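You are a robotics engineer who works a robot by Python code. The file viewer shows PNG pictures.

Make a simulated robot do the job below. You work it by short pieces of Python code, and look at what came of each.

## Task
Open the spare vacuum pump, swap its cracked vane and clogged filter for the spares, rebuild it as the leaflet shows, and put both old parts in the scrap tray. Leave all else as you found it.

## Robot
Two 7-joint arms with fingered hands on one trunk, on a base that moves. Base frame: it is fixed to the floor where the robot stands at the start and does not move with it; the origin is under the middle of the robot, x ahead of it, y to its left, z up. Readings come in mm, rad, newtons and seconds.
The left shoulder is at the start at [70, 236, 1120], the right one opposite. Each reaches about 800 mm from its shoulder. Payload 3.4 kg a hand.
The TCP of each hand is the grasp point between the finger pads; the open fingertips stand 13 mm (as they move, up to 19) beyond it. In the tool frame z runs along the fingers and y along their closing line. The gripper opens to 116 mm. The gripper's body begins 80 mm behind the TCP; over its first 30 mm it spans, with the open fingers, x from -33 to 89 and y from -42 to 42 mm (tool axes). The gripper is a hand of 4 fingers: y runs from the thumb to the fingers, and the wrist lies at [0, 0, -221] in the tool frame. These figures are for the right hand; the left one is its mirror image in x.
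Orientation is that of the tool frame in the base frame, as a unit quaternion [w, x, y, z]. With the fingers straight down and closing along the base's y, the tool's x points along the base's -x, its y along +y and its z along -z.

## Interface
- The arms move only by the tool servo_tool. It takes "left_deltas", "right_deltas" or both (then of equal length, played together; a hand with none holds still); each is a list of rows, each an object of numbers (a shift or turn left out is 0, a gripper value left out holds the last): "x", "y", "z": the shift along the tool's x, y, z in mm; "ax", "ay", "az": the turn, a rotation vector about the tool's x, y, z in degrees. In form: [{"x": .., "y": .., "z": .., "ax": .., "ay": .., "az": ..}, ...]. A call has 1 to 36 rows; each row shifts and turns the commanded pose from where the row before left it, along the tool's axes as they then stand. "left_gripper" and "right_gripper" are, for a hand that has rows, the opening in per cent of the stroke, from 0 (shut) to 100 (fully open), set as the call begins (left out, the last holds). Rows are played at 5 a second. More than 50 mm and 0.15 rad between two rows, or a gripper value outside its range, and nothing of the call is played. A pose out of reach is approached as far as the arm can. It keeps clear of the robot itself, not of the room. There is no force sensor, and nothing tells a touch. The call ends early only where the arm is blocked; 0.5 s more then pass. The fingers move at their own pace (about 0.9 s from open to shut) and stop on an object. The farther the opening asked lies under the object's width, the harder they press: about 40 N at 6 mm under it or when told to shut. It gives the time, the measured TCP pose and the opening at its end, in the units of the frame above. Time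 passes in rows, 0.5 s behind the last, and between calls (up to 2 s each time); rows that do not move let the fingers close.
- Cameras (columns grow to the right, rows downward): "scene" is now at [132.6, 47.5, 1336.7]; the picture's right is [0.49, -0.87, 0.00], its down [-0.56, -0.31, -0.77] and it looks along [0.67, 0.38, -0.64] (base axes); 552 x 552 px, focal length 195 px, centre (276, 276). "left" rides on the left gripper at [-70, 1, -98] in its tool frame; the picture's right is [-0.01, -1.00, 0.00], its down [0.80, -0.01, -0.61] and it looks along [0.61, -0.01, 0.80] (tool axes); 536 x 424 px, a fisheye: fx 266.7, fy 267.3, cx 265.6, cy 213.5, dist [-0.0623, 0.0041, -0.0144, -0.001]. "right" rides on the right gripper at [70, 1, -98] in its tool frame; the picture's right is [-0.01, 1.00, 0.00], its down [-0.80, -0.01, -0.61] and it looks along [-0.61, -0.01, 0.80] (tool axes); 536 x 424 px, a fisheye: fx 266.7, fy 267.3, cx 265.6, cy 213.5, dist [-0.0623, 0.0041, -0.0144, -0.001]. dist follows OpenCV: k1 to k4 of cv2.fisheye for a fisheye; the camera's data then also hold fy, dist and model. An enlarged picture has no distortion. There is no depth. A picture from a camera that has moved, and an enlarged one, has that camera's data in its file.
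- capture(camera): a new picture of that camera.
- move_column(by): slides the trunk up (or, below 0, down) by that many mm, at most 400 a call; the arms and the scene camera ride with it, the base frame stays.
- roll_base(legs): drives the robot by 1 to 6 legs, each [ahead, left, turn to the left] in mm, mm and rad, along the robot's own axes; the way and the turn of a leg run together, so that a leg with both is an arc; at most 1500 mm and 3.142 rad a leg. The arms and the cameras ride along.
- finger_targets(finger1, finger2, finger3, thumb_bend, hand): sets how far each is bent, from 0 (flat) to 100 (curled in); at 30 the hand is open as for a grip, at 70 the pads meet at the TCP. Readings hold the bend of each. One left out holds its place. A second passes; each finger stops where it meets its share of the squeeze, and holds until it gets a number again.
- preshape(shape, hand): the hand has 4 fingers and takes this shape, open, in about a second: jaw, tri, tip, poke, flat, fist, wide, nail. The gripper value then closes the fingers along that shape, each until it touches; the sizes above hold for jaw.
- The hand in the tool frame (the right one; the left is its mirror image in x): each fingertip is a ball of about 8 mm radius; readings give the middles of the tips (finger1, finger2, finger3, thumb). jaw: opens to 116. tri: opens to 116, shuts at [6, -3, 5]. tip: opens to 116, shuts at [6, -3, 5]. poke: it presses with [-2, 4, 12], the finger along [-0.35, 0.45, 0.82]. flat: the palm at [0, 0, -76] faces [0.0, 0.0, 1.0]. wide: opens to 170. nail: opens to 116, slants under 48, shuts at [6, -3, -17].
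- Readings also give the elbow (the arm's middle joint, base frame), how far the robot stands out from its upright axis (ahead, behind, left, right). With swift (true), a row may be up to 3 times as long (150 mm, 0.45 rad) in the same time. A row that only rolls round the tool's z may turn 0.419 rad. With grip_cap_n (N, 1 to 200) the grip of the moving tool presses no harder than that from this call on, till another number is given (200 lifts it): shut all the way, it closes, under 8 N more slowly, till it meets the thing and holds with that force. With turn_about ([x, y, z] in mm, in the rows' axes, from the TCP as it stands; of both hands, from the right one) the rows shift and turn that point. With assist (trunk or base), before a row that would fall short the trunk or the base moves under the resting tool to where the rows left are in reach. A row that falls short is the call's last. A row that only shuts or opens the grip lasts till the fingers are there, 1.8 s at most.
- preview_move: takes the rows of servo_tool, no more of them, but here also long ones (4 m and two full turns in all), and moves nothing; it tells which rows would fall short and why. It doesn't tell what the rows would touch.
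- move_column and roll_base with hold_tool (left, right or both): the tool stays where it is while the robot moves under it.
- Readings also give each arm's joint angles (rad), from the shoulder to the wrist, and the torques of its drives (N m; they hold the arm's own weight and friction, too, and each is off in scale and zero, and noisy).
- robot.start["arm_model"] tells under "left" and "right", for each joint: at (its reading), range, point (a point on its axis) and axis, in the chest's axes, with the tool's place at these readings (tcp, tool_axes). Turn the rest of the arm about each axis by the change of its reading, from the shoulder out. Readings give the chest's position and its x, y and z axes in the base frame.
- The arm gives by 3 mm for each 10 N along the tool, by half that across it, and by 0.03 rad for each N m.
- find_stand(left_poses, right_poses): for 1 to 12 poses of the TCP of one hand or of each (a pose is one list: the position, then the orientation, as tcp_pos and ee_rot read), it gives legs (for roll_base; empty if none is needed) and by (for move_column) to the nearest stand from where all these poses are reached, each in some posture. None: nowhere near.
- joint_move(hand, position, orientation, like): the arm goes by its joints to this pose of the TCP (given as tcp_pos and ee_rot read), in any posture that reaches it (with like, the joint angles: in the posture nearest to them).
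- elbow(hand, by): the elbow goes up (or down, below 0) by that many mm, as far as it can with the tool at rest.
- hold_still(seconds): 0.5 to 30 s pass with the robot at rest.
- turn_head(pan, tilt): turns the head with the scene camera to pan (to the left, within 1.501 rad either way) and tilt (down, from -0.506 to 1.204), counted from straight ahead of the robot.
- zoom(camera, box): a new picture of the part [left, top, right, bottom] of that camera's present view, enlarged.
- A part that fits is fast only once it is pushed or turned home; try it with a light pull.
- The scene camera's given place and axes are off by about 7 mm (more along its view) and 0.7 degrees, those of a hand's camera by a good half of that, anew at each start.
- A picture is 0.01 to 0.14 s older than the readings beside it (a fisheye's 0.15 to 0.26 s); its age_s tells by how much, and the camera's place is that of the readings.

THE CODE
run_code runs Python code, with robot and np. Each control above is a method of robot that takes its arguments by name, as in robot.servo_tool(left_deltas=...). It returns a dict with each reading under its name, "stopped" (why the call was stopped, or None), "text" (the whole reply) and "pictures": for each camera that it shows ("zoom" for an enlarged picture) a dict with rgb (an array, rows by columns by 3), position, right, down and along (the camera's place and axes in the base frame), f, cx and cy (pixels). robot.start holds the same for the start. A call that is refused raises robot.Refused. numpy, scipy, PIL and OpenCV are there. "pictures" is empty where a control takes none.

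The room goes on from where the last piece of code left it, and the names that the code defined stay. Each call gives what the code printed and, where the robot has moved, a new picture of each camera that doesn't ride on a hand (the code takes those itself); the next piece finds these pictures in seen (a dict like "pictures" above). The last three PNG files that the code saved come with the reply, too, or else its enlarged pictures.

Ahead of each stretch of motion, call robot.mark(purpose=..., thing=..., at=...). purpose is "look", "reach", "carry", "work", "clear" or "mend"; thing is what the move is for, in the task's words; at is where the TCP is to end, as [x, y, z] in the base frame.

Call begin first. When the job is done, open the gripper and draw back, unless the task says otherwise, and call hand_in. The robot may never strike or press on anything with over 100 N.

Request:
begin()

```text
The code runs in /workdir/runs/start0.
time: 0.0
left_tcp_pos: [335.3, 460.7, 1118.9]
left_ee_rot: [-0.001, 0.0, 1.0, 0.0]
left_grip_width: 116.1
left_shape: jaw
left_bend: [30.0, 30.0, 30.0, 30.0]
left_fingertips: [[-19.0, 66.7, 4.7], [18.9, 65.5, 5.0], [18.7, -66.6, 4.4], [-19.4, -65.5, 4.9]]
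left_joint angles: [0.426, 2.053, -0.058, 1.773, -1.042, 1.848, -1.412]
left_joint torques: [5.01, 7.72, 6.41, -2.9, -0.03, -0.07, -0.04]
left_elbow: [43.1, 481.4, 1244.9]
right_tcp_pos: [462.3, 65.5, 1182.2]
right_ee_rot: [0.001, 0.0, 1.0, -0.001]
right_grip_width: 115.9
right_shape: jaw
right_bend: [30.0, 30.0, 30.0, 30.0]
right_fingertips: [[19.7, 66.0, 5.2], [-19.6, 66.1, 4.2], [-19.4, -66.6, 4.9], [19.3, -65.8, 4.9]]
right_joint angles: [2.159, -0.232, -1.447, 0.618, 1.946, -2.009, -0.599]
right_joint torques: [11.96, 2.81, 3.07, -1.03, -0.12, 0.06, -0.1]
right_elbow: [282.6, -144.1, 1268.4]
trunk travel left (down, up): [-627.0, 313.0]
robot x, y, heading: [-3.3, -0.3, -0.004]
stands out: [511.0, 263.0, 549.0, 297.0]
chest position: [2.7, 1.0, 1120.0]
chest axes: [[1.0, 0.0, -0.0021], [0.0, 1.0, -0.002], [0.0021, 0.002, 1.0]]
head pan, tilt: [0.511, 0.691]
at 0 s; pictures: scene
```

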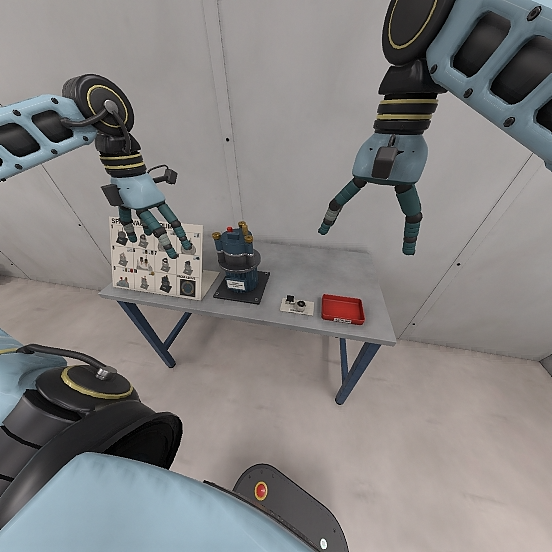

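```python
from PIL import Image
import json
print(robot.start.keys())
print({k:v for k,v in robot.start['pictures']['scene'].items() if k!='rgb'})
print(robot.start['arm_model'])
def save(p,name):
    Image.fromarray(p['rgb']).save(name)
z=robot.zoom(camera='scene',box=[105,205,210,310]); save(z['pictures']['zoom'],'z1.png')
z=robot.zoom(camera='scene',box=[195,210,295,310]); save(z['pictures']['zoom'],'z2.png')
z=robot.zoom(camera='scene',box=[275,260,375,360]); save(z['pictures']['zoom'],'z3.png')
print(z['text'])
```

```text
dict_keys(['stopped', 'text', 'time', 'left_tcp_pos', 'left_ee_rot', 'left_grip_width', 'left_shape', 'left_bend', 'left_fingertips', 'left_joint angles', 'left_joint torques', 'left_elbow', 'right_tcp_pos', 'right_ee_rot', 'right_grip_width', 'right_shape', 'right_bend', 'right_fingertips', 'right_joint angles', 'right_joint torques', 'right_elbow', 'trunk travel left (down, up)', 'robot x, y, heading', 'stands out', 'chest position', 'chest axes', 'head pan, tilt', 'pictures', 'arm_model'])
{'position': array([ 132.6,   47.5, 1336.7]), 'right': array([ 4.897e-01, -8.719e-01,  7.000e-04]), 'down': array([-0.5577, -0.3139, -0.7684]), 'along': array([ 0.6702,  0.3758, -0.64  ]), 'f': 195.2, 'cx': 276.0, 'cy': 276.0, 'age_s': 0.016}
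{'left': {'at': [0.42569, 2.05181, -0.05725, 1.77273, -1.04214, 1.84761, -1.41267], 'range': [[-1.15192, 2.96706], [-0.40143, 2.56563], [-2.56563, 2.56563], [0.03491, 2.51327], [-2.86234, 2.86234], [-2.00713, 2.00713], [-3.00197, 3.00197]], 'point': [[67.7, 167.0, 0.6], [67.7, 233.9, 0.7], [51.9, 306.5, 35.4], [41.8, 476.8, 126.9], [134.0, 487.1, 167.6], [329.8, 455.6, 224.5], [330.0, 455.8, 169.5]], 'axis': [[0.0, -1.0, -0.002], [0.9099, -0.0008, 0.4148], [0.1919, -0.8857, -0.4227], [0.315, 0.4635, -0.8282], [-0.9491, 0.1525, -0.2757], [0.1576, 0.9875, 0.0037], [-0.0031, -0.0032, 1.0]], 'slides': [False, False, False, False, False, False, False], 'tcp': [330.5, 456.3, 3.1], 'tool_axes': [[-1.0, 0.0002, -0.0031], [0.0002, 1.0, 0.0032], [0.0031, 0.0032, -1.0]]}, 'right': {'at': [2.15827, -0.233, -1.44653, 0.61715, 1.94534, -2.0094, -0.59935], 'range': [[-1.15192, 2.96706], [-0.40143, 2.56563], [-2.56563, 2.56563], [0.03491, 2.51327], [-2.86234, 2.86234], [-2.00713, 2.00713], [-3.00197, 3.00197]], 'point': [[67.7, -171.4, -0.1], [67.7, -238.3, -0.2], [134.0, -219.5, 44.2], [281.4, -147.8, 147.2], [350.4, -94.1, 198.3], [455.5, 59.9, 286.8], [455.7, 60.1, 231.8]], 'axis': [[0.0, -1.0, -0.002], [0.556, 0.0016, -0.8312], [0.8087, 0.2298, 0.5415], [-0.5279, -0.1223, 0.8404], [0.5095, 0.7461, 0.4287], [0.8255, -0.5643, 0.0012], [0.0035, 0.003, -1.0]], 'slides': [False, False, False, False, False, False, False], 'tcp': [456.3, 60.6, 65.4], 'tool_axes': [[-1.0, 0.0004, -0.0035], [0.0004, 1.0, 0.003], [0.0035, 0.003, -1.0]]}}
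5.52 times; it has an f, cx and cy of its own
at 0 s; pictures: z1.png, z2.png, z3.png
```

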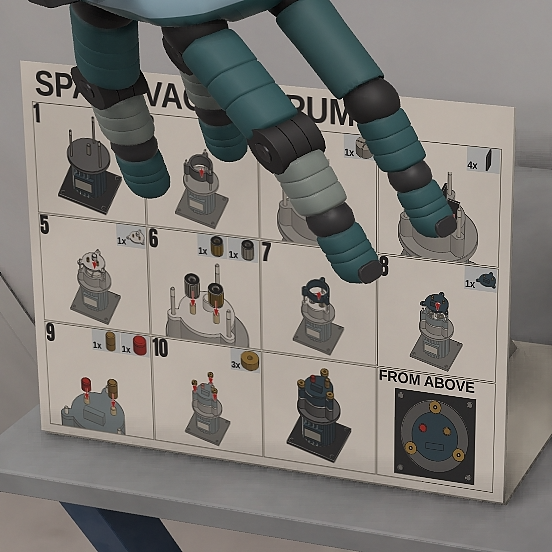

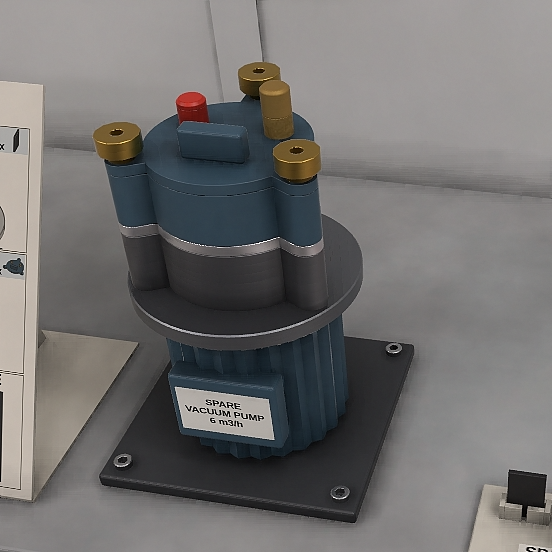

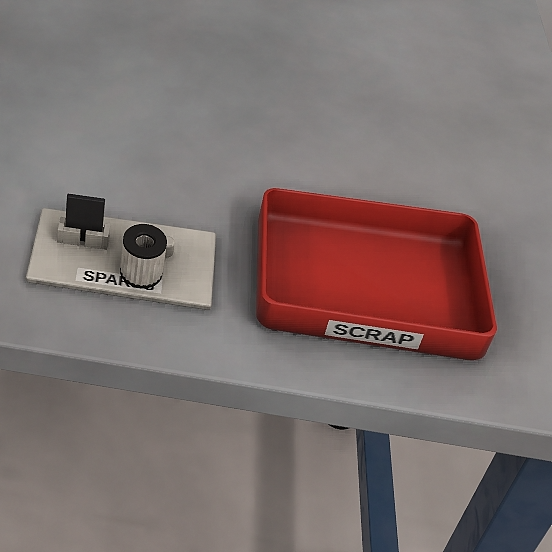

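```python
L0=robot.capture(camera='left'); R0=robot.capture(camera='right')
save(L0['pictures']['left'],'l.png'); save(R0['pictures']['right'],'r.png')
for p in (L0['pictures']['left'],R0['pictures']['right']): print({k:v for k,v in p.items() if k!='rgb'})
print(L0['text'])
```

```text
{'position': array([ 404.5,  461.9, 1215.8]), 'right': array([ 1.03e-02, -1.00e+00,  6.00e-04]), 'down': array([-0.794 , -0.0078,  0.6078]), 'along': array([-0.6078, -0.0068, -0.7941]), 'f': 266.7, 'cx': 265.6, 'cy': 213.5, 'fy': 267.3, 'dist': array([-0.0623,  0.0041, -0.0144, -0.001 ]), 'model': 'fisheye', 'age_s': 0.183}
{'position': array([ 390.8,   66.3, 1281.2]), 'right': array([ 9.e-03,  1.e+00, -6.e-04]), 'down': array([ 0.7954, -0.0068,  0.6061]), 'along': array([ 0.6061, -0.0059, -0.7954]), 'f': 266.7, 'cx': 265.6, 'cy': 213.5, 'fy': 267.3, 'dist': array([-0.0623,  0.0041, -0.0144, -0.001 ]), 'model': 'fisheye', 'age_s': 0.248}
taken
at 0 s; pictures: l.png, r.png
```

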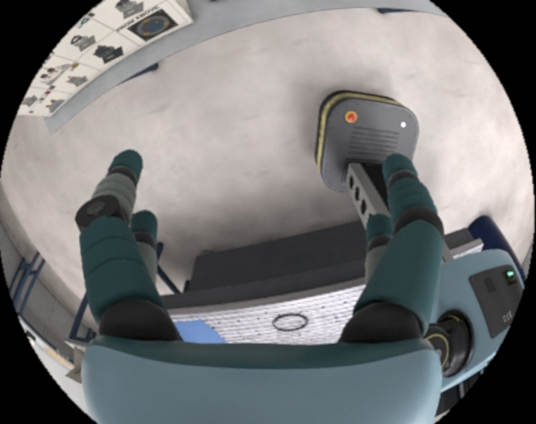

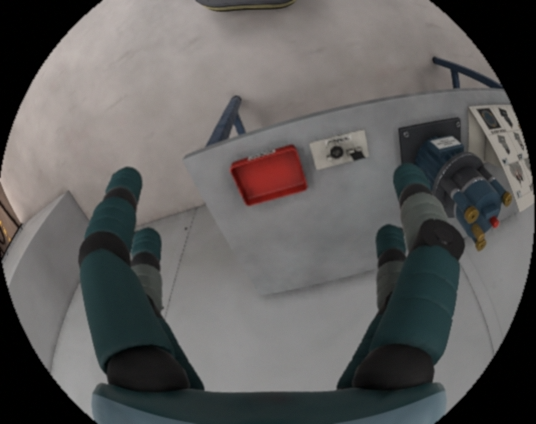

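```python
import cv2
from scipy.spatial.transform import Rotation as Rot
from PIL import ImageDraw
np.set_printoptions(precision=1,suppress=True,linewidth=160)
def ray(p,u,v):
    if p.get('model')=='fisheye':
        K=np.array([[p['f'],0,p['cx']],[0,p['fy'],p['cy']],[0,0,1.]])
        x,y=cv2.fisheye.undistortPoints(np.array([[[u,v]]],float),K,np.array(p['dist'],float))[0,0]
    else:
        x=(u-p['cx'])/p['f']; y=(v-p['cy'])/p.get('fy',p['f'])
    d=x*np.array(p['right'])+y*np.array(p['down'])+np.array(p['along'])
    return np.array(p['position'],float), d/np.linalg.norm(d)
def proj(p,P):
    q=np.array(P,float)-p['position']
    c=np.array([q@p['right'],q@p['down'],q@p['along']])
    if p.get('model')=='fisheye':
        r=np.hypot(c[0],c[1]); th=np.arctan2(r,c[2]); k=p['dist']
        td=th*(1+k[0]*th**2+k[1]*th**4+k[2]*th**6+k[3]*th**8)
        s=td/max(r,1e-9)
        return np.array([p['cx']+p['f']*c[0]*s,p['cy']+p['fy']*c[1]*s])
    return np.array([p['cx']+p['f']*c[0]/c[2],p['cy']+p.get('fy',p['f'])*c[1]/c[2]])
def onz(p,u,v,z):
    o,d=ray(p,u,v); return o+d*(z-o[2])/d[2]
def tri(*obs):
    A=np.zeros((3,3));b=np.zeros(3);rs=[]
    for p,u,v in obs:
        o,d=ray(p,u,v);M=np.eye(3)-np.outer(d,d);A+=M;b+=M@o;rs.append((o,M))
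    X=np.linalg.solve(A,b)
    return X,[round(float(np.linalg.norm(M@(X-o))),1) for o,M in rs]
def zoom(cam,box,name=None):
    p=robot.zoom(camera=cam,box=[int(round(b)) for b in box])['pictures']['zoom']
    if name: save(p,name)
    return p
def cap(cam,name=None):
    p=robot.capture(camera=cam)['pictures'][cam]
    if name: save(p,name)
    return p
S0=robot.start['pictures']['scene']
Zs=zoom('scene',[200,200,420,420],'z1.png')
Zr=zoom('right',[170,60,420,310],'z2.png')
print({k:v for k,v in Zr.items() if k!='rgb'},Zr['rgb'].shape)
```

```text
{'position': array([ 390.8,   66.3, 1281.2]), 'right': array([ 0.,  1., -0.]), 'down': array([ 0.8, -0. ,  0.6]), 'along': array([ 0.6, -0. , -0.8]), 'f': 423.2, 'cx': 188.2, 'cy': 345.1, 'age_s': 0.248} (536, 536, 3)
at 0 s; pictures: z1.png, z2.png
```

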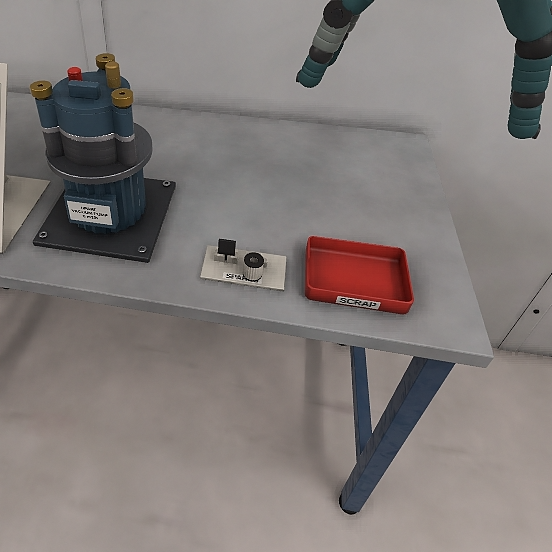

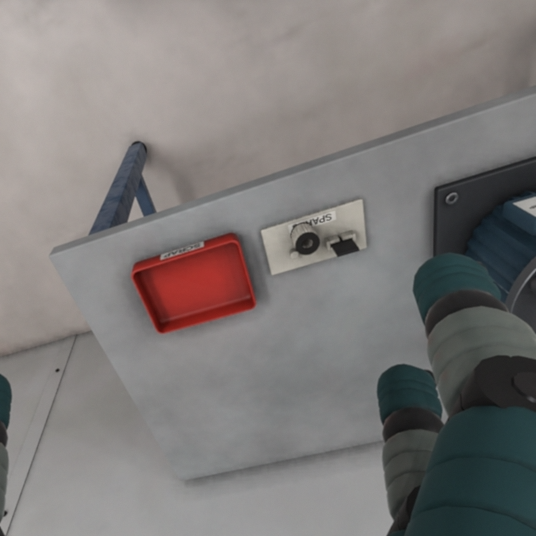

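```python
pts={'table front right':((493,358),(49,255)),'card FL':((201,277),(363,199)),'card FR':((284,290),(261,230)),'card BR':((286,256),(271,274)),'card BL':((207,246),(367,247)),
'bolt FR':((142,249),(451,198)),'filter top':((254,260),(307,243)),'table back right':((427,133),(184,480)),'leg':((350,508),(139,146))}
for k,(a,b) in pts.items(): print(k,*tri((Zs,*a),(Zr,*b)))
```

```text
table front right [ 640.4 -126.5  750.2] [1.2, 1.2]
card FL [562.2 273.1 765.9] [3.0, 3.0]
card FR [601.9 154.9 762.9] [2.0, 2.0]
card BR [661.5 174.3 768.8] [1.0, 1.0]
card BL [626.1 295.7 762.5] [2.1, 2.1]
bolt FR [558.8 374.9 775.8] [1.2, 1.2]
filter top [604.8 206.8 797.1] [1.6, 1.6]
table back right [1067.6   46.   807.8] [6.1, 6.1]
leg [646.3 -69.9  87.3] [4.7, 4.7]
at 0 s; pictures: none, as the robot has not moved
```

```python
def big(p,name,s=2,crop=None):
    im=Image.fromarray(p['rgb'])
    if crop: im=im.crop(crop)
    im.resize((int(im.width*s),int(im.height*s)),Image.LANCZOS).save(name)
a=zoom('scene',[110,240,160,290]); big(a,'z1.png',1.6)
a=zoom('scene',[152,250,202,300]); big(a,'z2.png',1.6)
a=zoom('scene',[207,215,267,275]); big(a,'z3.png',1.6)
```

```text
at 0 s; pictures: z1.png, z2.png, z3.png
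```

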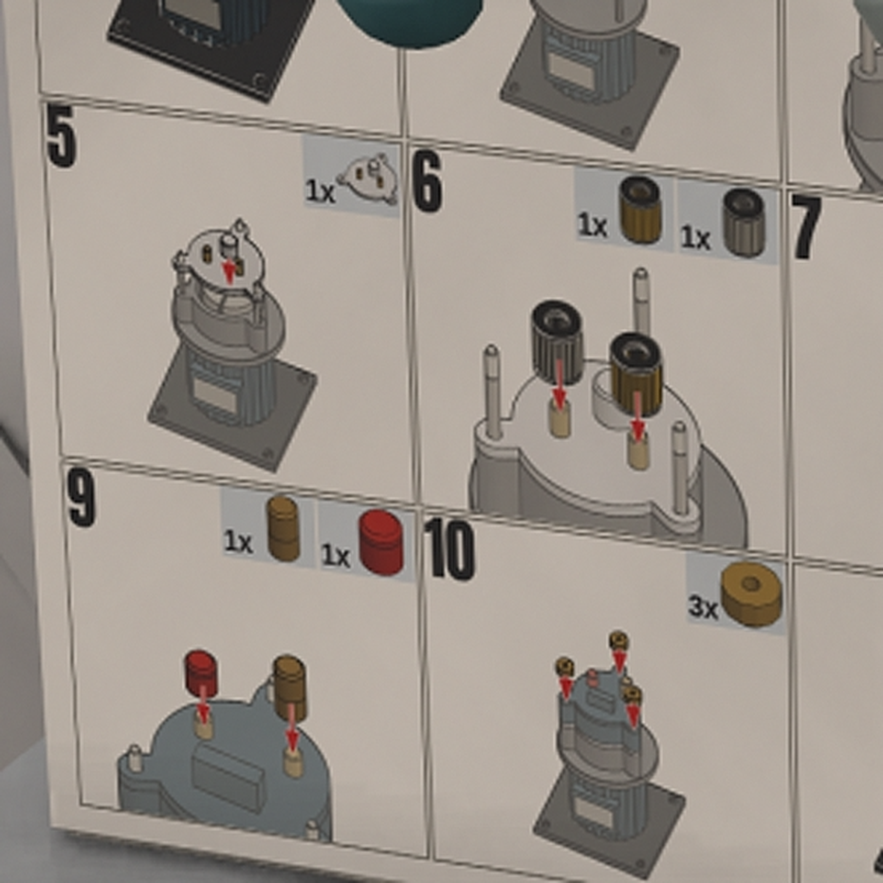

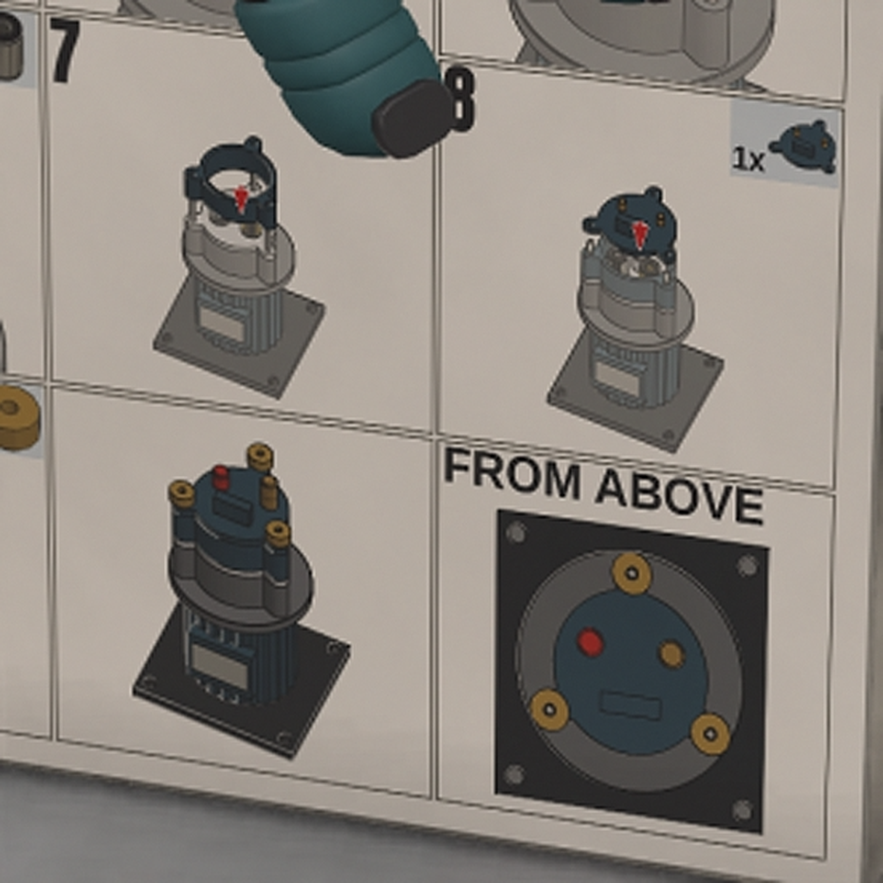

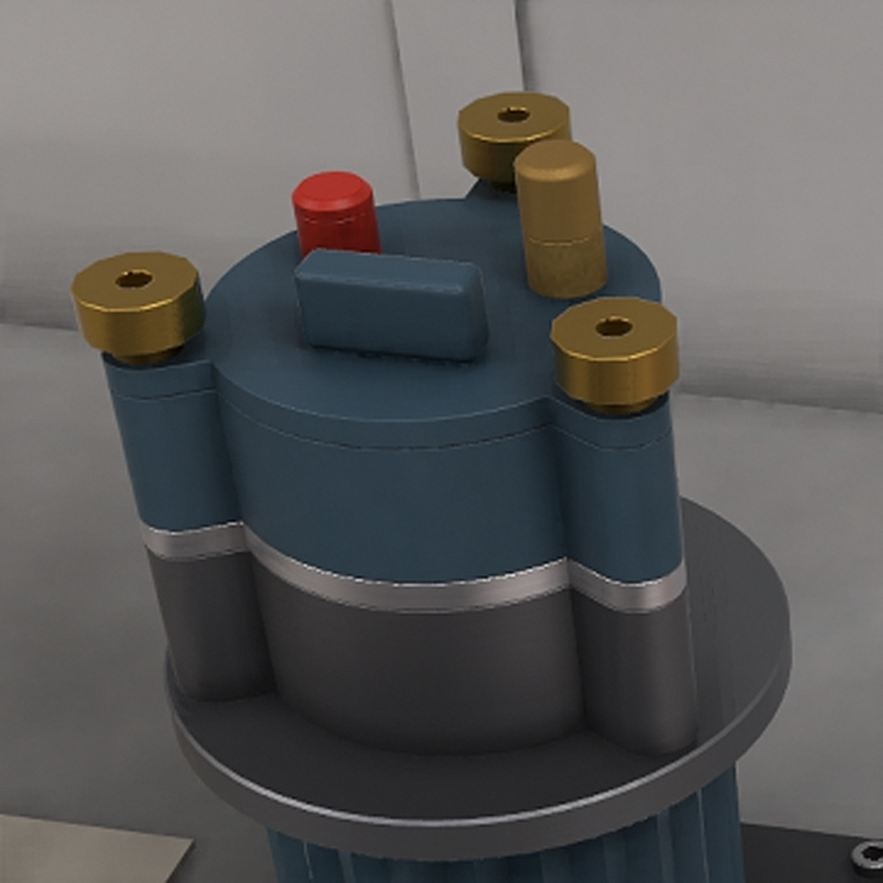

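```python
Zp=zoom('scene',[195,210,295,310],'z1.png')
Zrp=zoom('right',[390,100,530,260],'z2.png')
for n,(u,v) in {'FL':(99,293),'FR':(396,342),'BR':(371,252)}.items(): print(n,onz(S0,u,v,760))
```

```text
FL [277.3 975.9 760. ]
FR [ 634.5 -123.3  760. ]
BR [1166.2   37.   760. ]
at 0 s; pictures: z1.png, z2.png
```

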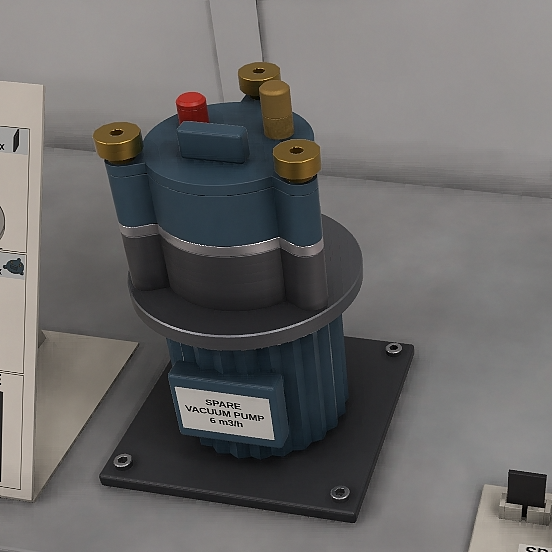

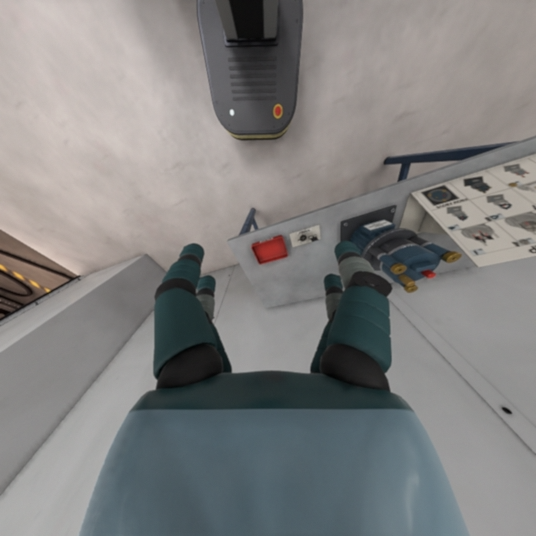

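```python
R0p=R0['pictures']['right']
for k,(a,b) in {'nutFR':((297,151),(472,215)),'nutB':((259,72),(481,244)),'nutFL':((117,133),(508,200)),'boltFL':((122,460),(456,124))}.items(): print(k,*tri((Zp,*a),(R0p,*b)))
for k,a in {'bFL':(122,460),'bFR':(340,492),'bBR':(394,348)}.items(): print(k,onz(Zp,*a,772))
big(R0p,'z2.png',5,(400,100,536,270))
```

```text
nutFR [ 597.2  412.3 1018.5] [0.0, 0.0]
nutB [ 672.   496.5 1019.1] [1.2, 1.2]
nutFL [ 562.9  525.3 1017.6] [0.5, 0.5]
boltFL [509.  532.8 771.5] [1.6, 1.6]
bFL [509.6 534.5 772. ]
bFR [561.6 376.  772. ]
bBR [720.7 428.1 772. ]
at 0 s; pictures: z2.png
```

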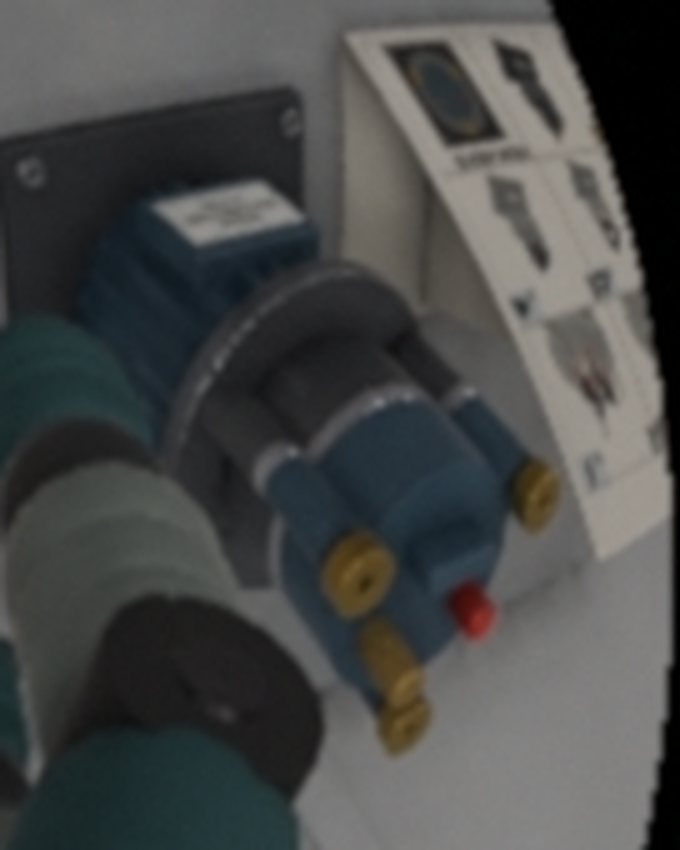

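```python
print(tri((S0,203.3,225.3),(R0p,519.6,211.6)))
robot.mark(purpose='reach',thing='spare vacuum pump',at=[462,65,1332])
r=robot.move_column(by=150)
print(r['text'])
S1=cap('scene')
```

```text
(array([ 588.2,  610.9, 1020.4]), [1.0, 1.0])
time: 2.5
left_tcp_pos: [336.6, 460.6, 1269.9]
left_ee_rot: [-0.001, 0.0, 1.0, 0.0]
left_grip_width: 116.1
left_shape: jaw
left_bend: [30.0, 30.0, 30.0, 30.0]
left_fingertips: [[-19.0, 66.7, 4.7], [18.9, 65.5, 5.0], [18.7, -66.6, 4.4], [-19.4, -65.5, 4.9]]
left_joint angles: [0.431, 2.047, -0.061, 1.778, -1.044, 1.848, -1.408]
left_joint torques: [4.98, 8.56, 6.72, -2.85, 0.04, -0.02, 0.01]
left_elbow: [42.4, 479.2, 1392.7]
right_tcp_pos: [460.8, 65.1, 1334.0]
right_ee_rot: [0.0, 0.0, 1.0, -0.001]
right_grip_width: 115.9
right_shape: jaw
right_bend: [30.0, 30.0, 30.0, 30.0]
right_fingertips: [[19.7, 66.0, 5.2], [-19.6, 66.1, 4.2], [-19.4, -66.6, 4.9], [19.3, -65.8, 4.9]]
right_joint angles: [2.154, -0.229, -1.443, 0.627, 1.943, -2.009, -0.593]
right_joint torques: [12.33, 2.61, 3.67, -2.16, -0.08, 0.05, -0.13]
right_elbow: [282.4, -144.3, 1414.9]
trunk travel left (down, up): [-777.0, 163.0]
robot x, y, heading: [-3.3, -0.3, -0.004]
stands out: [511.0, 263.0, 550.0, 297.0]
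chest position: [2.2, 3.1, 1270.3]
chest axes: [[1.0, 0.0, -0.0022], [0.0, 1.0, -0.0021], [0.0022, 0.0021, 1.0]]
head pan, tilt: [0.511, 0.691]
at 3 s; pictures: scene
```

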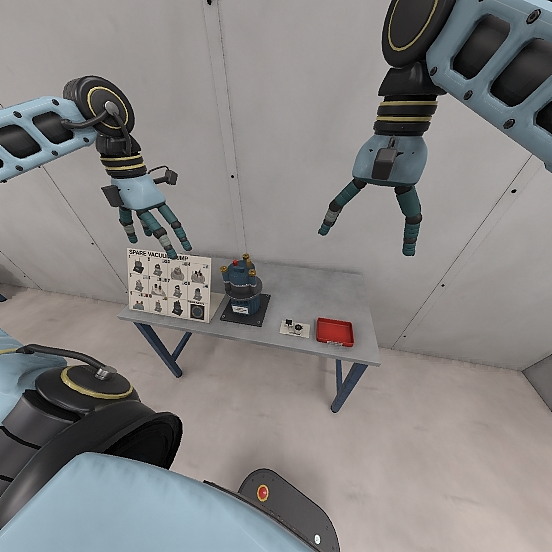

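```python
a=zoom('scene',[122,240,217,335]); big(a,'z1.png',2)
a=zoom('scene',[165,250,213,298]); big(a,'z2.png',2)
Zp1=zoom('scene',[200,240,290,330]); big(Zp1,'z3.png',2)
```

```text
at 3 s; pictures: z1.png, z2.png, z3.png
```

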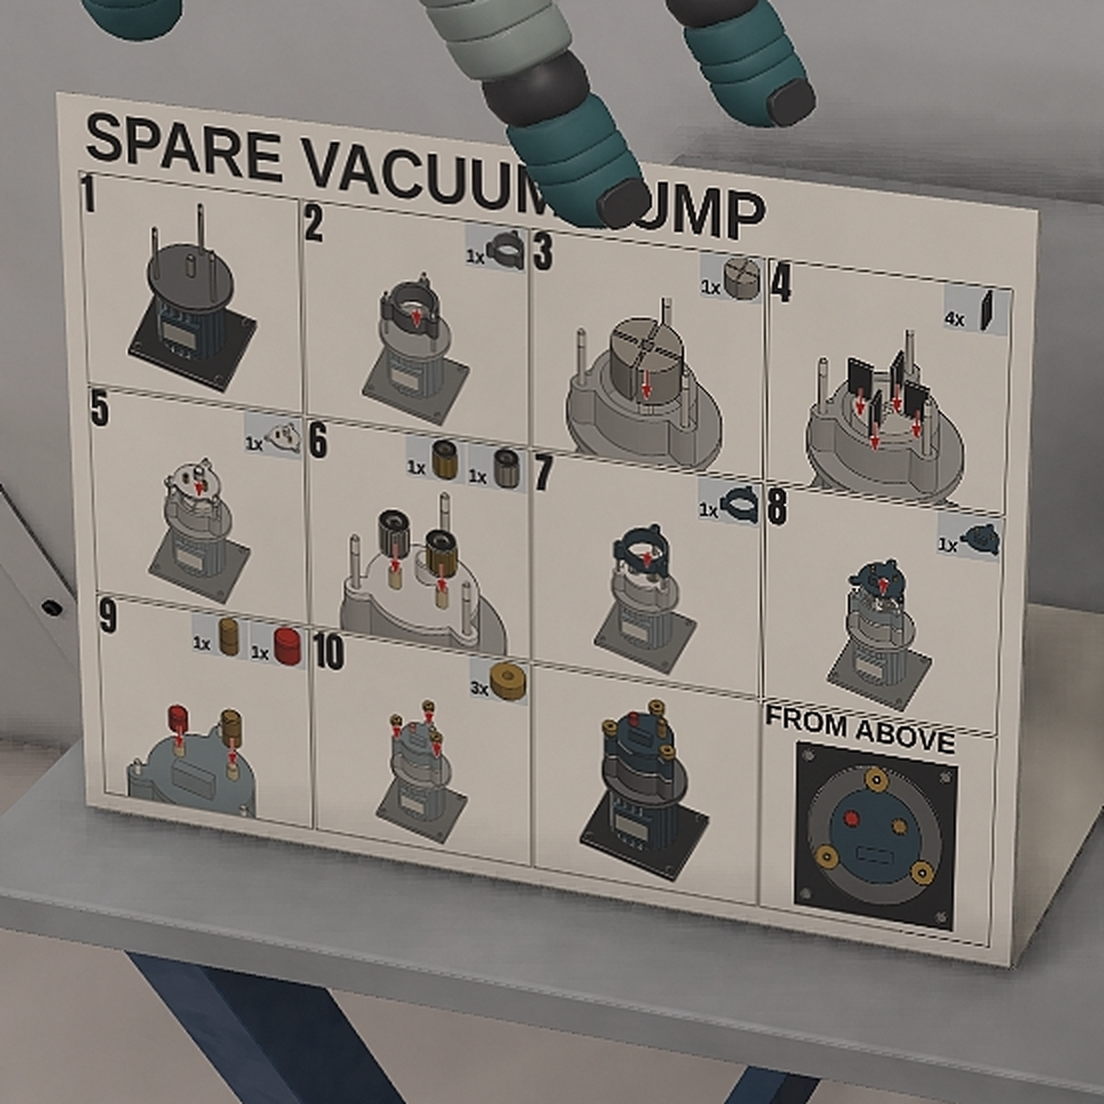

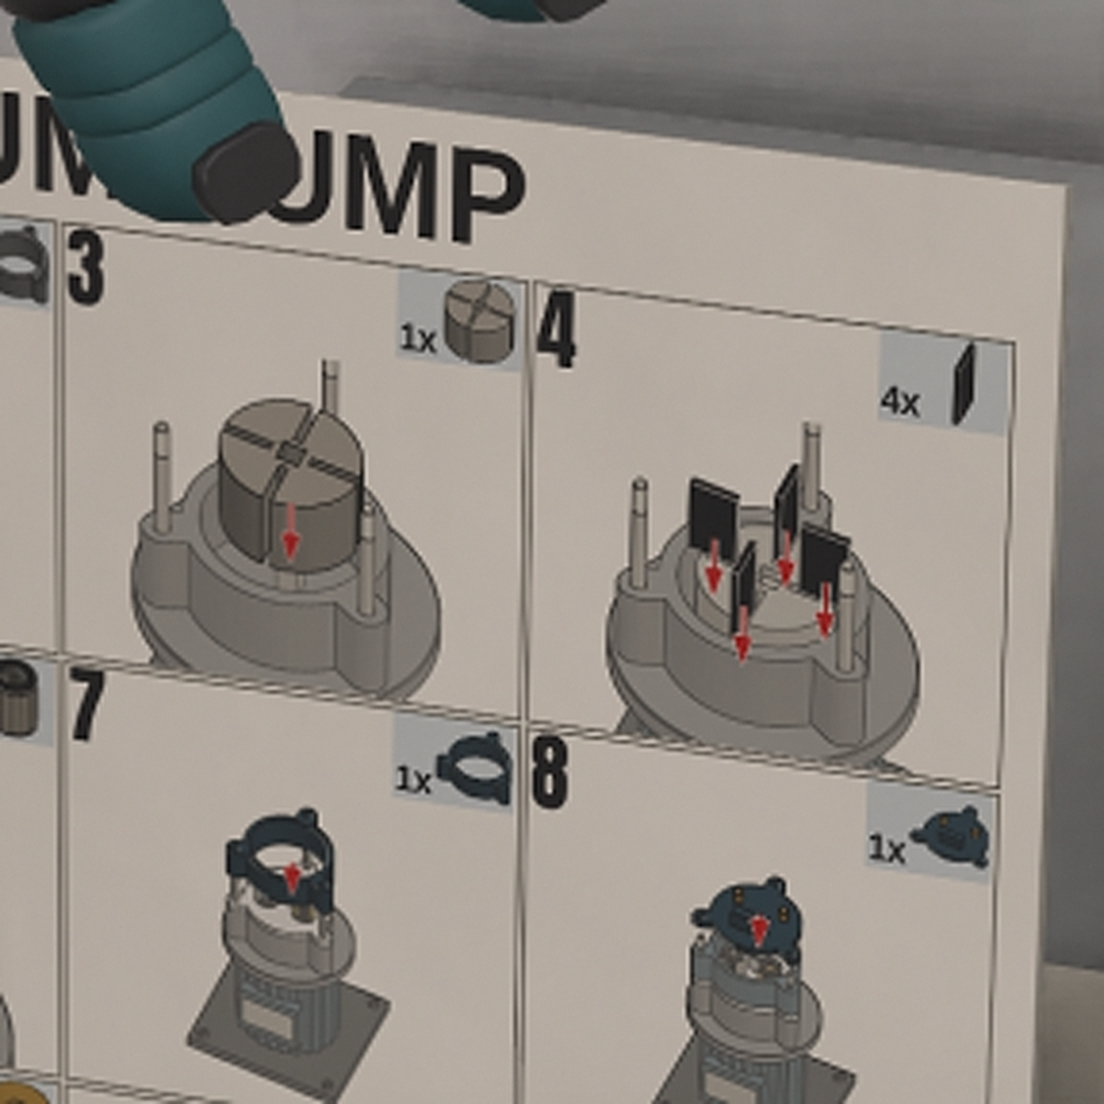

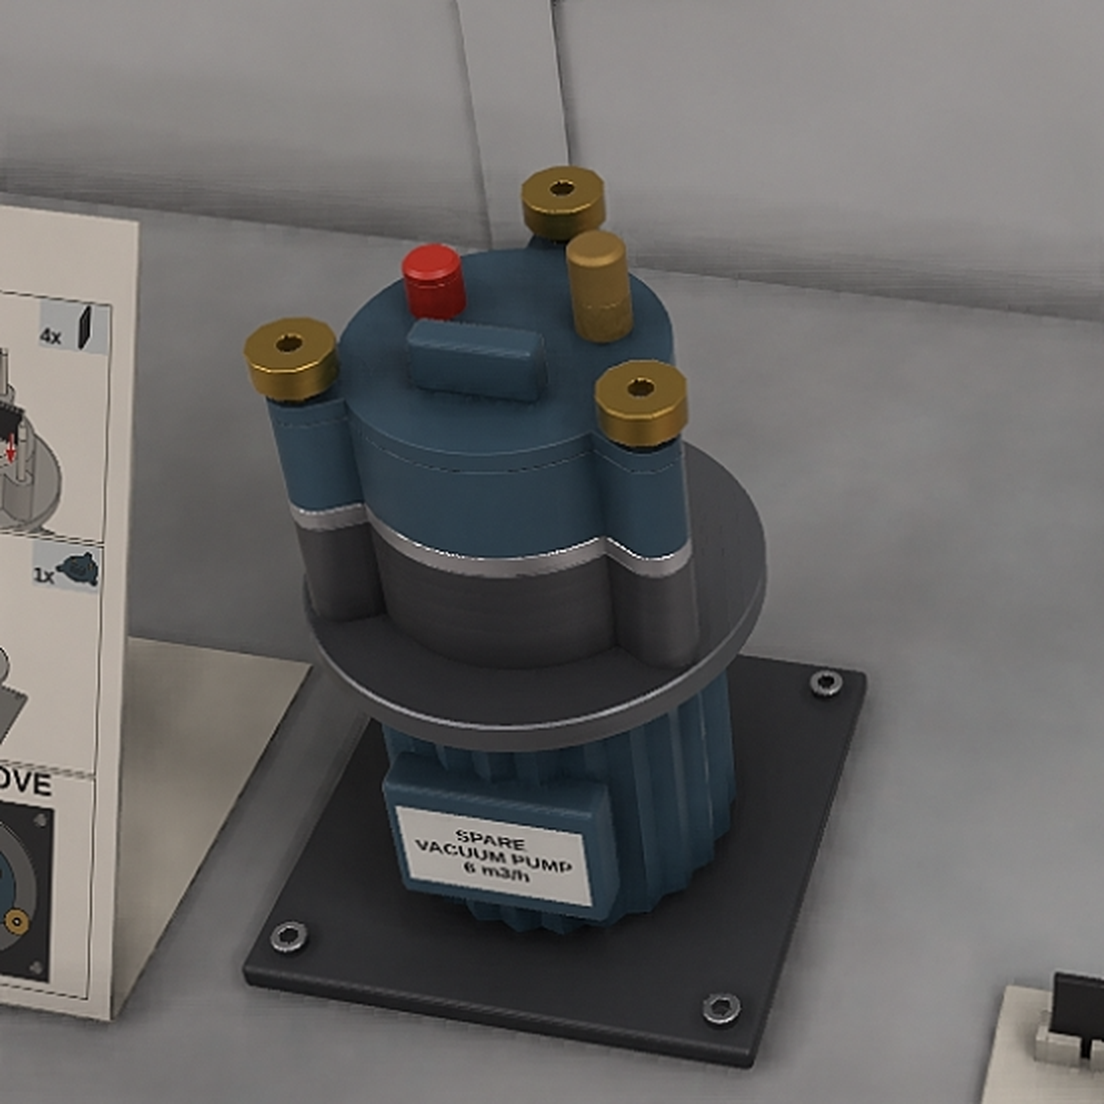

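```python
def q2R(q): return Rot.from_quat([q[1],q[2],q[3],q[0]]).as_matrix()
def R2q(R):
    x,y,z,w=Rot.from_matrix(R).as_quat(); return [w,x,y,z]
def Rz(deg): return Rot.from_euler('z',deg,degrees=True).as_matrix()
DOWN=np.diag([-1.,1,-1])
TH=18.2; PC=np.array([612.,480.,0])
def W(u,v,z): return PC+Rz(TH)@np.array([u,v,z],float)
def UV(P): return Rz(-TH)@(np.array(P,float)-PC)
def ori(yaw): return Rz(TH+yaw)@DOWN      # yaw relative to table
AM=robot.start['arm_model']
def fk(hand,q):
    m=AM[hand]; T=np.eye(4); pts=[]
    for i in range(7):
        a=np.array(m['axis'][i]); a=a/np.linalg.norm(a); p=np.array(m['point'][i])
        pts.append((T@np.r_[p,1])[:3])
        R=Rot.from_rotvec(a*(q[i]-m['at'][i])).as_matrix(); Ti=np.eye(4); Ti[:3,:3]=R; Ti[:3,3]=p-R@p; T=T@Ti
    return (T@np.r_[m['tcp'],1])[:3], T[:3,:3]@np.array(m['tool_axes']).T, pts
from scipy.optimize import least_squares
def ik(hand,p,R,q0,w=0.5):
    rg=np.array(AM[hand]['range']); q0=np.clip(q0,rg[:,0]+1e-3,rg[:,1]-1e-3)
    mid=rg.mean(1)
    def f(q):
        pp,RR,_=fk(hand,q)
        return np.r_[pp-p,200*Rot.from_matrix(RR@R.T).as_rotvec(),w*(q-q0)*0.3,w*((q-mid)/(rg[:,1]-mid))**3]
    s=least_squares(f,q0,bounds=(rg[:,0],rg[:,1])); return s.x,np.linalg.norm(s.fun[:6])
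q0=np.array(r['right_joint angles'])
for name,(u,v,z) in dict(nutFR=(-35,-60,1010),nutFL=(-35,60,1010),nutB=(65,0,1010),up=(0,0,1100),vane=(0,0,940),cover=(60,-230,790),ring=(60,-390,790),plate=(200,-250,790),spare=(-70,-210,790),tray=(-85,-415,800),nuts=(-100,-140,770)).items():
    for yaw in (0,):
        q,e=ik('right',np.array([u+400,v+40,z-1270.]),Rz(yaw)@DOWN,q0)
        print(name,np.round(q,2).tolist(),round(e,1),fk('right',q)[2][3]+[0,0,1270])
```

```text
nutFR [1.64, 0.4, -1.76, 1.96, 1.57, -1.4, -0.02] 0.0 [ 330.4 -318.5 1283.2]
nutFL [1.59, -0.03, -1.71, 1.55, 1.6, -1.43, 0.01] 0.0 [ 340.1 -201.1 1272.4]
nutB [1.57, 0.1, -1.69, 1.35, 1.6, -1.45, -0.32] 0.0 [ 342.6 -237.1 1266.4]
up [1.83, 0.17, -1.68, 1.64, 1.82, -1.5, -0.13] 0.0 [ 333.6 -257.1 1337.2]
vane [1.41, 0.15, -1.74, 1.58, 1.41, -1.38, -0.11] 0.0 [ 338.2 -252.2 1222.8]
cover [1.0, 0.66, -1.58, 1.44, 1.14, -1.16, -0.7] 0.0 [ 263.8 -383.1 1142.5]
ring [0.94, 0.96, -1.51, 1.37, 1.28, -1.07, -1.09] 0.0 [ 214.8 -445.7 1165.2]
plate [1.07, 0.05, -1.16, 0.2, 1.1, -1.12, -1.42] 8.9 [ 314.1 -225.3 1148.5]
spare [0.85, 0.85, -1.64, 1.94, 0.87, -1.21, -0.33] 0.0 [ 218.5 -425.1 1135.8]
tray [0.78, 1.4, -1.57, 1.93, 1.1, -0.91, -0.88] 0.0 [ 119.6 -503.1 1217.2]
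nuts [0.81, 0.63, -1.7, 1.88, 0.78, -1.26, -0.15] 0.0 [ 237.8 -376.5 1103.8]
at 3 s; pictures: none, as the robot has not moved
```

```python
goal=W(-390,-40,0); x0,y0,h0=r['robot x, y, heading']
th=np.radians(TH)-h0
d=(Rz(-np.degrees(h0))@(goal-[x0,y0,0]))[:2]
V=np.array([[np.sin(th),-(1-np.cos(th))],[1-np.cos(th),np.sin(th)]])/th
leg=np.linalg.solve(V,d); print(goal,leg,th)
robot.mark(purpose='reach',thing='spare vacuum pump',at=W(74,27,1334).tolist())
r=robot.roll_base(legs=[[float(leg[0]),float(leg[1]),float(th)]])
print(r['text'])
r=robot.turn_head(pan=-0.2,tilt=1.0)
print(r['text'])
```

```text
[254.  320.2   0. ] [305.5 277.6] 0.321649923862968
time: 5.6
left_tcp_pos: [430.8, 861.1, 1269.0]
left_ee_rot: [-0.002, -0.157, 0.988, -0.003]
left_grip_width: 116.1
left_shape: jaw
left_bend: [30.0, 30.0, 30.0, 30.0]
left_fingertips: [[-19.0, 66.7, 4.7], [18.9, 65.5, 5.0], [18.7, -66.6, 4.4], [-19.4, -65.5, 4.9]]
left_joint angles: [0.426, 2.047, -0.059, 1.773, -1.045, 1.848, -1.412]
left_joint torques: [5.65, 8.59, 6.66, -2.48, 0.08, -0.04, 0.03]
left_elbow: [146.0, 788.2, 1395.4]
right_tcp_pos: [673.2, 524.2, 1332.7]
right_ee_rot: [-0.001, -0.157, 0.988, -0.002]
right_grip_width: 115.9
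right_shape: jaw
right_bend: [30.0, 30.0, 30.0, 30.0]
right_fingertips: [[19.7, 66.0, 5.2], [-19.6, 66.1, 4.2], [-19.4, -66.6, 4.9], [19.3, -65.8, 4.9]]
right_joint angles: [2.154, -0.232, -1.443, 0.623, 1.941, -2.011, -0.597]
right_joint torques: [12.17, 3.59, 3.35, -2.08, 0.07, 0.15, -0.06]
right_elbow: [571.5, 263.0, 1413.3]
trunk travel left (down, up): [-778.0, 162.0]
robot x, y, heading: [252.9, 321.3, 0.317]
stands out: [512.0, 263.0, 551.0, 296.0]
chest position: [256.4, 321.7, 1270.2]
chest axes: [[0.9507, 0.3101, -0.0028], [-0.3101, 0.9507, -0.0031], [0.0017, 0.0038, 1.0]]
head pan, tilt: [0.511, 0.691]
time: 7.0
left_tcp_pos: [429.9, 860.5, 1269.6]
left_ee_rot: [-0.001, -0.157, 0.988, -0.002]
left_grip_width: 116.1
left_shape: jaw
left_bend: [30.0, 30.0, 30.0, 30.0]
left_fingertips: [[-19.0, 66.7, 4.7], [18.9, 65.5, 5.0], [18.7, -66.6, 4.4], [-19.4, -65.5, 4.9]]
left_joint angles: [0.428, 2.047, -0.059, 1.775, -1.045, 1.848, -1.412]
left_joint torques: [5.51, 8.08, 6.38, -2.59, 0.03, -0.08, -0.06]
left_elbow: [146.0, 788.2, 1395.4]
right_tcp_pos: [672.6, 522.1, 1333.5]
right_ee_rot: [0.0, -0.156, 0.988, -0.001]
right_grip_width: 115.9
right_shape: jaw
right_bend: [30.0, 30.0, 30.0, 30.0]
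right_fingertips: [[19.7, 66.0, 5.2], [-19.6, 66.1, 4.2], [-19.4, -66.6, 4.9], [19.3, -65.8, 4.9]]
right_joint angles: [2.155, -0.23, -1.443, 0.625, 1.943, -2.011, -0.595]
right_joint torques: [12.06, 3.99, 2.75, -1.65, -0.06, 0.16, -0.05]
right_elbow: [571.5, 263.0, 1413.3]
trunk travel left (down, up): [-778.0, 162.0]
robot x, y, heading: [252.9, 321.4, 0.317]
stands out: [511.0, 263.0, 549.0, 297.0]
chest position: [256.1, 320.3, 1272.5]
chest axes: [[0.9507, 0.3101, -0.0021], [-0.3101, 0.9507, -0.002], [0.0014, 0.0025, 1.0]]
head pan, tilt: [-0.202, 1.002]
at 7 s; pictures: scene
```

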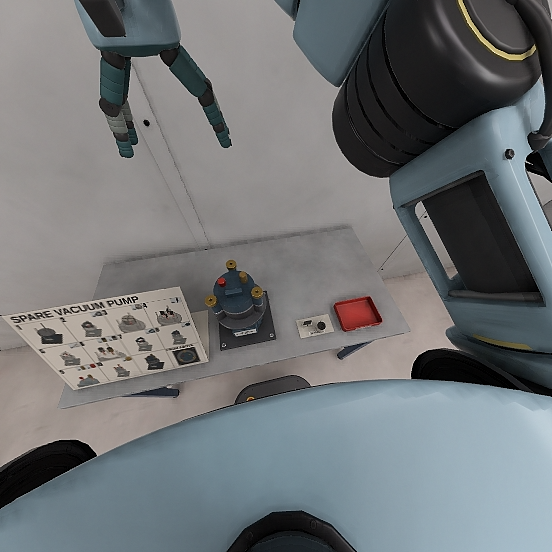

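```python
S2=seen['scene']; print({k:v for k,v in S2.items() if k!='rgb'})
Zp2=zoom('scene',[190,255,286,351]); big(Zp2,'z1.png',2)
Zs2=zoom('scene',[292,270,388,366]); big(Zs2,'z2.png',2)
R2=cap('right'); big(R2,'z3.png',2)
```

```text
{'position': array([ 377.3,  345. , 1462.1]), 'right': array([ 0.1, -1. ,  0. ]), 'down': array([-0.8, -0.1, -0.5]), 'along': array([ 0.5,  0.1, -0.8]), 'f': 195.2, 'cx': 276.0, 'cy': 276.0, 'age_s': 0.04}
at 7 s; pictures: z1.png, z2.png, z3.png
```

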